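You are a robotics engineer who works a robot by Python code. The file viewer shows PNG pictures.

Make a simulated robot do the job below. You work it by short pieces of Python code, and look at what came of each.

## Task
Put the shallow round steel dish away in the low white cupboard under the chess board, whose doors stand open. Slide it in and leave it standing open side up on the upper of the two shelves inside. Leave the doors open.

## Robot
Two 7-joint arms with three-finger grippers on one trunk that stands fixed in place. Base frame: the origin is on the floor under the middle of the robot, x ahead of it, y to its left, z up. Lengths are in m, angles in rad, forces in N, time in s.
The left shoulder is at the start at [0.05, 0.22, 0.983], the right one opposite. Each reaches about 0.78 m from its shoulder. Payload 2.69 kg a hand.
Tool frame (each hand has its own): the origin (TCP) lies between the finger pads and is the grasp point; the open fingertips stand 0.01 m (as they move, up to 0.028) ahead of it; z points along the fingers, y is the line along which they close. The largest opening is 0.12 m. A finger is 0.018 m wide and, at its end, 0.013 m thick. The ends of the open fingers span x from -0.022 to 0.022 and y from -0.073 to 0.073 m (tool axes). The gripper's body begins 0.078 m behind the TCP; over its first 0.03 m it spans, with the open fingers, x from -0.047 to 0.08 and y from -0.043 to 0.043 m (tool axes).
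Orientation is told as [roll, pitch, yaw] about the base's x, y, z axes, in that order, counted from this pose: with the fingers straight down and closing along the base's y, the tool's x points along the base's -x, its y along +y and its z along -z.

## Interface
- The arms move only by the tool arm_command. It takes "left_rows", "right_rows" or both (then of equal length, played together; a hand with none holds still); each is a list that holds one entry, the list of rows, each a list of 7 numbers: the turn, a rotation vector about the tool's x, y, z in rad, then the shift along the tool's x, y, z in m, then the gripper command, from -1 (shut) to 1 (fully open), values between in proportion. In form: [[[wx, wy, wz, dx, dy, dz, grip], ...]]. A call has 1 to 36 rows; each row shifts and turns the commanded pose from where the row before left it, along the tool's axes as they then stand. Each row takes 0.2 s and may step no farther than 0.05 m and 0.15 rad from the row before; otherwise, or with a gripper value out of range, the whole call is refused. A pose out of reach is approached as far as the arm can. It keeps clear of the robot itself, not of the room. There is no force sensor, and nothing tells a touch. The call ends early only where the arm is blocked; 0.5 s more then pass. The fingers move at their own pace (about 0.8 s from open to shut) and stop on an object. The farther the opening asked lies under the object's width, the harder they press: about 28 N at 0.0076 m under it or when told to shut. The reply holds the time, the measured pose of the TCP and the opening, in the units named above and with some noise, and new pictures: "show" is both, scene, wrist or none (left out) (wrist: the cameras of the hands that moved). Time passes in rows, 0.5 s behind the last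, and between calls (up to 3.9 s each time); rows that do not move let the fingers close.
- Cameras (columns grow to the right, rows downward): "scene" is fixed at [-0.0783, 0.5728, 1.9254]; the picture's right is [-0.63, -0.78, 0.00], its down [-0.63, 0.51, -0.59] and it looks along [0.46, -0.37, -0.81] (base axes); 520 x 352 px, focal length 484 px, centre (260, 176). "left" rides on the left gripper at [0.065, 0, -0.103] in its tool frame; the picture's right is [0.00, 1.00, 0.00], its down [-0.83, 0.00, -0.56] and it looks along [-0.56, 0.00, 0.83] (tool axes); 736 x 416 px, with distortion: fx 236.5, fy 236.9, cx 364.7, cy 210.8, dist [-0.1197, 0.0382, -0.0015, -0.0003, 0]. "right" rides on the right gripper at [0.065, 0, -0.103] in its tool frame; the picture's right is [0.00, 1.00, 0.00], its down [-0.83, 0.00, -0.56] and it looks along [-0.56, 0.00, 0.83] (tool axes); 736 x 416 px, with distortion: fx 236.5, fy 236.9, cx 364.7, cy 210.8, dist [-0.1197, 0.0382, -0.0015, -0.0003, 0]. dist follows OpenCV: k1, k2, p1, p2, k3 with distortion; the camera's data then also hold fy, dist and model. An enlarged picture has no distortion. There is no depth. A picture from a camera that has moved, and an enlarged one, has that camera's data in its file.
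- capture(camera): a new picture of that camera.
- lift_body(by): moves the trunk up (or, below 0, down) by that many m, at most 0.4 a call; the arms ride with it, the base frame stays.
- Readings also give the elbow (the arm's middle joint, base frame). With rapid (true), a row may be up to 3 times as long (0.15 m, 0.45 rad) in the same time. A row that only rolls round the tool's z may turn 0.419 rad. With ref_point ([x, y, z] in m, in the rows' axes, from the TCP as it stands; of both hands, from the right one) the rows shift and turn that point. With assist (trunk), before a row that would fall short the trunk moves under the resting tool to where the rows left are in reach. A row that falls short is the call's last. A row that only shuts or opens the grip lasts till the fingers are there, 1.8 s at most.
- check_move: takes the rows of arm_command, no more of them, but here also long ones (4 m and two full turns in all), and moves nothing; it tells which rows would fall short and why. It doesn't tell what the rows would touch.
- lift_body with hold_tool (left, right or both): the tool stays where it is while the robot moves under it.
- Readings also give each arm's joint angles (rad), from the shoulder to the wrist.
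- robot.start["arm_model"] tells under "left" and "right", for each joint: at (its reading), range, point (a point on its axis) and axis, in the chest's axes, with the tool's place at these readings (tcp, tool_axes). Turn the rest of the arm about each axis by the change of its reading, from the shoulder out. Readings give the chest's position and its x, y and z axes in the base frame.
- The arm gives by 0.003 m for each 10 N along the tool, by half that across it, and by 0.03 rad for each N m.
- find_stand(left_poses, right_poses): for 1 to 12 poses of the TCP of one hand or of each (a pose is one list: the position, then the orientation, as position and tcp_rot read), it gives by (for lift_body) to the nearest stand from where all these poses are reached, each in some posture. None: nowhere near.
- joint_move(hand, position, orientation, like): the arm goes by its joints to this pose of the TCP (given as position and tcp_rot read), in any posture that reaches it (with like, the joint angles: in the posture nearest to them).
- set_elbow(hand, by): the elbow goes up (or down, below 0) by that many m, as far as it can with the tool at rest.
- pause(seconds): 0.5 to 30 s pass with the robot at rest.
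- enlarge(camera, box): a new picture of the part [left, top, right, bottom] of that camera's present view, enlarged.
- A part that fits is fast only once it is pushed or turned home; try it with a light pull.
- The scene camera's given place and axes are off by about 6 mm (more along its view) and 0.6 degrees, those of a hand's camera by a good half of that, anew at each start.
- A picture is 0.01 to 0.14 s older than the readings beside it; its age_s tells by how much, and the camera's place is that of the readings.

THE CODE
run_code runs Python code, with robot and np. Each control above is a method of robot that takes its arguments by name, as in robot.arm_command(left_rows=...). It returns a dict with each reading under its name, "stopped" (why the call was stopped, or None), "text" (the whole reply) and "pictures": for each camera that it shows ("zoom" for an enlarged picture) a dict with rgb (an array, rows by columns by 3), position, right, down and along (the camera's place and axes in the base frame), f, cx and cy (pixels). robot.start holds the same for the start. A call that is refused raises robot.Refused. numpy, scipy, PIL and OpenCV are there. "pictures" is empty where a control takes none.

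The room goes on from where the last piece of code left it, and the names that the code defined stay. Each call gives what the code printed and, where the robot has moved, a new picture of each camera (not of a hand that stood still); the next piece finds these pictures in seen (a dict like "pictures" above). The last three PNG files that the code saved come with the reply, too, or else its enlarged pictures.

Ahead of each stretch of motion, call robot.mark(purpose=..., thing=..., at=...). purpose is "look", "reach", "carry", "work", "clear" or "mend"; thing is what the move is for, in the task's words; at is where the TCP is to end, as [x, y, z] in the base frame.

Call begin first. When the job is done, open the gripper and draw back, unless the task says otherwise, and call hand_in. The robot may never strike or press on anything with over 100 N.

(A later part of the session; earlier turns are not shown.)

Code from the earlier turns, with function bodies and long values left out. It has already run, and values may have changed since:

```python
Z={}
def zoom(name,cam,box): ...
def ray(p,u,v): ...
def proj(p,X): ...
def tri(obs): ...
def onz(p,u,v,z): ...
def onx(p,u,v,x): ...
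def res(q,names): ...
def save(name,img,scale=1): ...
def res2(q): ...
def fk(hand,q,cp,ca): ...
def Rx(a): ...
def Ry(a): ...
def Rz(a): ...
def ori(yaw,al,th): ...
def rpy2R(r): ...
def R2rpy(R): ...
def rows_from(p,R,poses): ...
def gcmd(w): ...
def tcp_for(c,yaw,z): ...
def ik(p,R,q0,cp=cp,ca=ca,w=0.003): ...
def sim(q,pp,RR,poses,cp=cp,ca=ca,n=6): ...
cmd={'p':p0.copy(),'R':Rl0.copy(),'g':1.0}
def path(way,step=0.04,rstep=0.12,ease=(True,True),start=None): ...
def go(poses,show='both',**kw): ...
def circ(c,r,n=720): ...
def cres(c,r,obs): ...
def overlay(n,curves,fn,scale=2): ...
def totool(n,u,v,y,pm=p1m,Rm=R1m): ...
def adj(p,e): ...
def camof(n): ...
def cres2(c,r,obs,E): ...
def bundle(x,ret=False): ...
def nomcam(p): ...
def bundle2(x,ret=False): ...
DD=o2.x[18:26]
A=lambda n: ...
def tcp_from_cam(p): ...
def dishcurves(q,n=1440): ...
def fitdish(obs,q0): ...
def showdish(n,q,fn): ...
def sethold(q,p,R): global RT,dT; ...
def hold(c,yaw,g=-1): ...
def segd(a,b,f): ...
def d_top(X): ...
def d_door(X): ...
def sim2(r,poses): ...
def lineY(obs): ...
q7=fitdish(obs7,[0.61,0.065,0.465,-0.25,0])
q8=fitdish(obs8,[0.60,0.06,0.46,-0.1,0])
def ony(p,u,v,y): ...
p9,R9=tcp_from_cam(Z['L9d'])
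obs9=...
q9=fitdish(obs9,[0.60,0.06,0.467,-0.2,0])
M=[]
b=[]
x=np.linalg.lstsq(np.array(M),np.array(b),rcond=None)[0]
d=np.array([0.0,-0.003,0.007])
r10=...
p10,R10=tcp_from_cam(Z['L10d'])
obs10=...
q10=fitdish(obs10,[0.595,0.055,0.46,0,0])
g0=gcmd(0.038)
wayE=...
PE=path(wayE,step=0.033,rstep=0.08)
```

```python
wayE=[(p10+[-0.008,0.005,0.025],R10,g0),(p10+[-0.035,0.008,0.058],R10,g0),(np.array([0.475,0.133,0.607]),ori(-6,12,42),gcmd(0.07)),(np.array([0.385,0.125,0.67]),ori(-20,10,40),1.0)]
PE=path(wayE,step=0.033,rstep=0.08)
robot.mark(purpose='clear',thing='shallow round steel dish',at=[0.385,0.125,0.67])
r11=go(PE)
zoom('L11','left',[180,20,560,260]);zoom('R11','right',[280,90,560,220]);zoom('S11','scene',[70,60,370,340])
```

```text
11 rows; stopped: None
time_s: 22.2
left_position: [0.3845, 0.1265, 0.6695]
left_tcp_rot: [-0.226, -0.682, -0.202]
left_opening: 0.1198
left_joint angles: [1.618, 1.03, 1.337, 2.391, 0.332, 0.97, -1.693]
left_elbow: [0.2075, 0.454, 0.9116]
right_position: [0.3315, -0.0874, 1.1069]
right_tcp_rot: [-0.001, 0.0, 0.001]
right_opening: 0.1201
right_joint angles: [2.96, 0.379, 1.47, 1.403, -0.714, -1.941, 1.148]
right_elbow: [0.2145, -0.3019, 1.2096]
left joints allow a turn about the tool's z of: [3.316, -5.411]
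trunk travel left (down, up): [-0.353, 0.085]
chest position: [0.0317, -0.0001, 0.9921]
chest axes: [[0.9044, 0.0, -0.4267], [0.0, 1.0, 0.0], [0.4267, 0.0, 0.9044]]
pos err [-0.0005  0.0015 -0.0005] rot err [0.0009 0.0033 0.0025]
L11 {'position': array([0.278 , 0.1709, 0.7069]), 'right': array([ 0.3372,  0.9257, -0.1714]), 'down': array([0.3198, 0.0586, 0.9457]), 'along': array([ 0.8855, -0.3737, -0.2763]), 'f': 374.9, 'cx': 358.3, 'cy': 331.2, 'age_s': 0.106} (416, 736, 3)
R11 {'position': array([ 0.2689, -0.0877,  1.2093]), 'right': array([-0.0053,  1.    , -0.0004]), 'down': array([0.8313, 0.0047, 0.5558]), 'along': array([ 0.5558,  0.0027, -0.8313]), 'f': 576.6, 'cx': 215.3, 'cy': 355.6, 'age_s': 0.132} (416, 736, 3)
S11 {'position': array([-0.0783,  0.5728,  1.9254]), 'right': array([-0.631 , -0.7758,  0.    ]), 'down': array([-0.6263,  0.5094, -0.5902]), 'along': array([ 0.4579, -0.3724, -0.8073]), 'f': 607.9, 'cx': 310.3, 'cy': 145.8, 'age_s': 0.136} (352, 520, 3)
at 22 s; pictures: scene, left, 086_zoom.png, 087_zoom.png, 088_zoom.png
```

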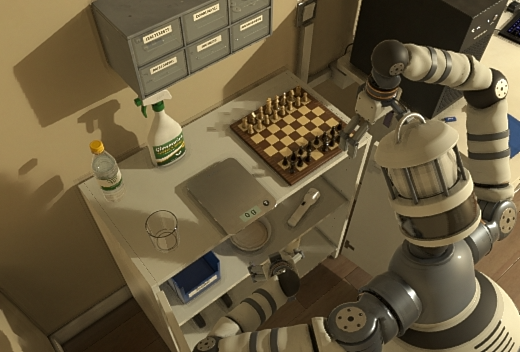

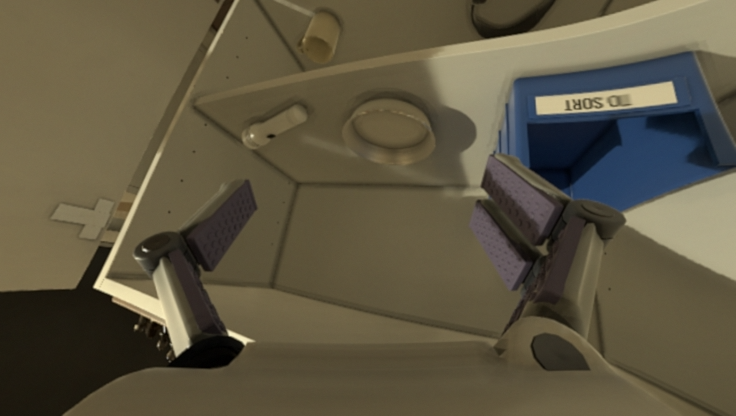

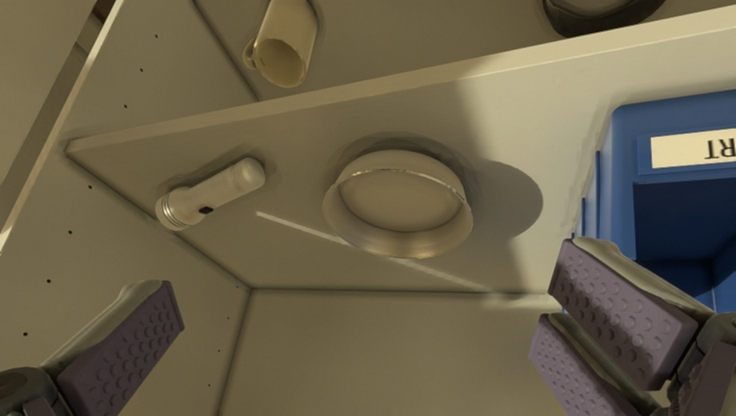

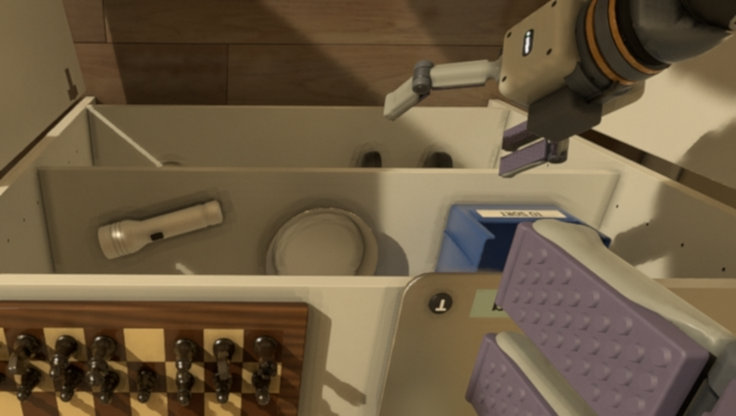

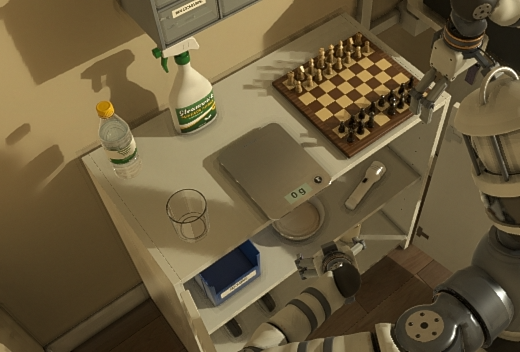

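```python
a=robot.start['pictures']['scene']['rgb'].astype(float);b=robot.capture(camera='scene')['pictures']['scene']['rgb'].astype(float)
save('o1.png',np.clip(np.abs(a-b)*4,0,255).astype(np.uint8),2)
a=robot.start['pictures']['right']['rgb'];b=robot.capture(camera='right')['pictures']['right']['rgb']
save('o2.png',np.vstack([a,b]))
```

```text
at 22 s; pictures: o1.png, o2.png
```

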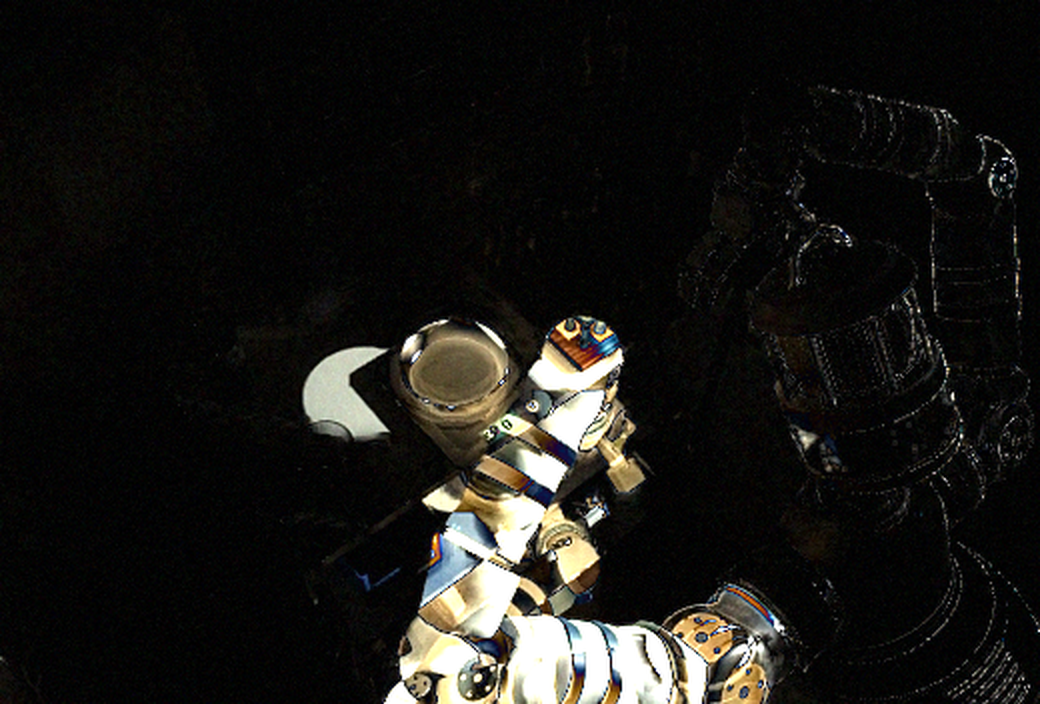

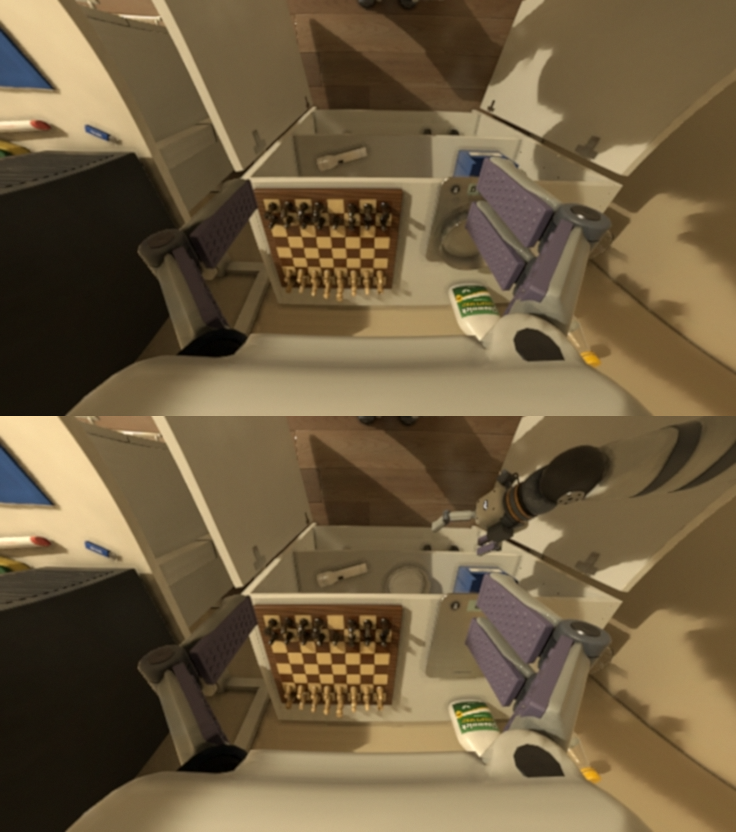

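Request:
hand_in()

```text
Handed in.
```

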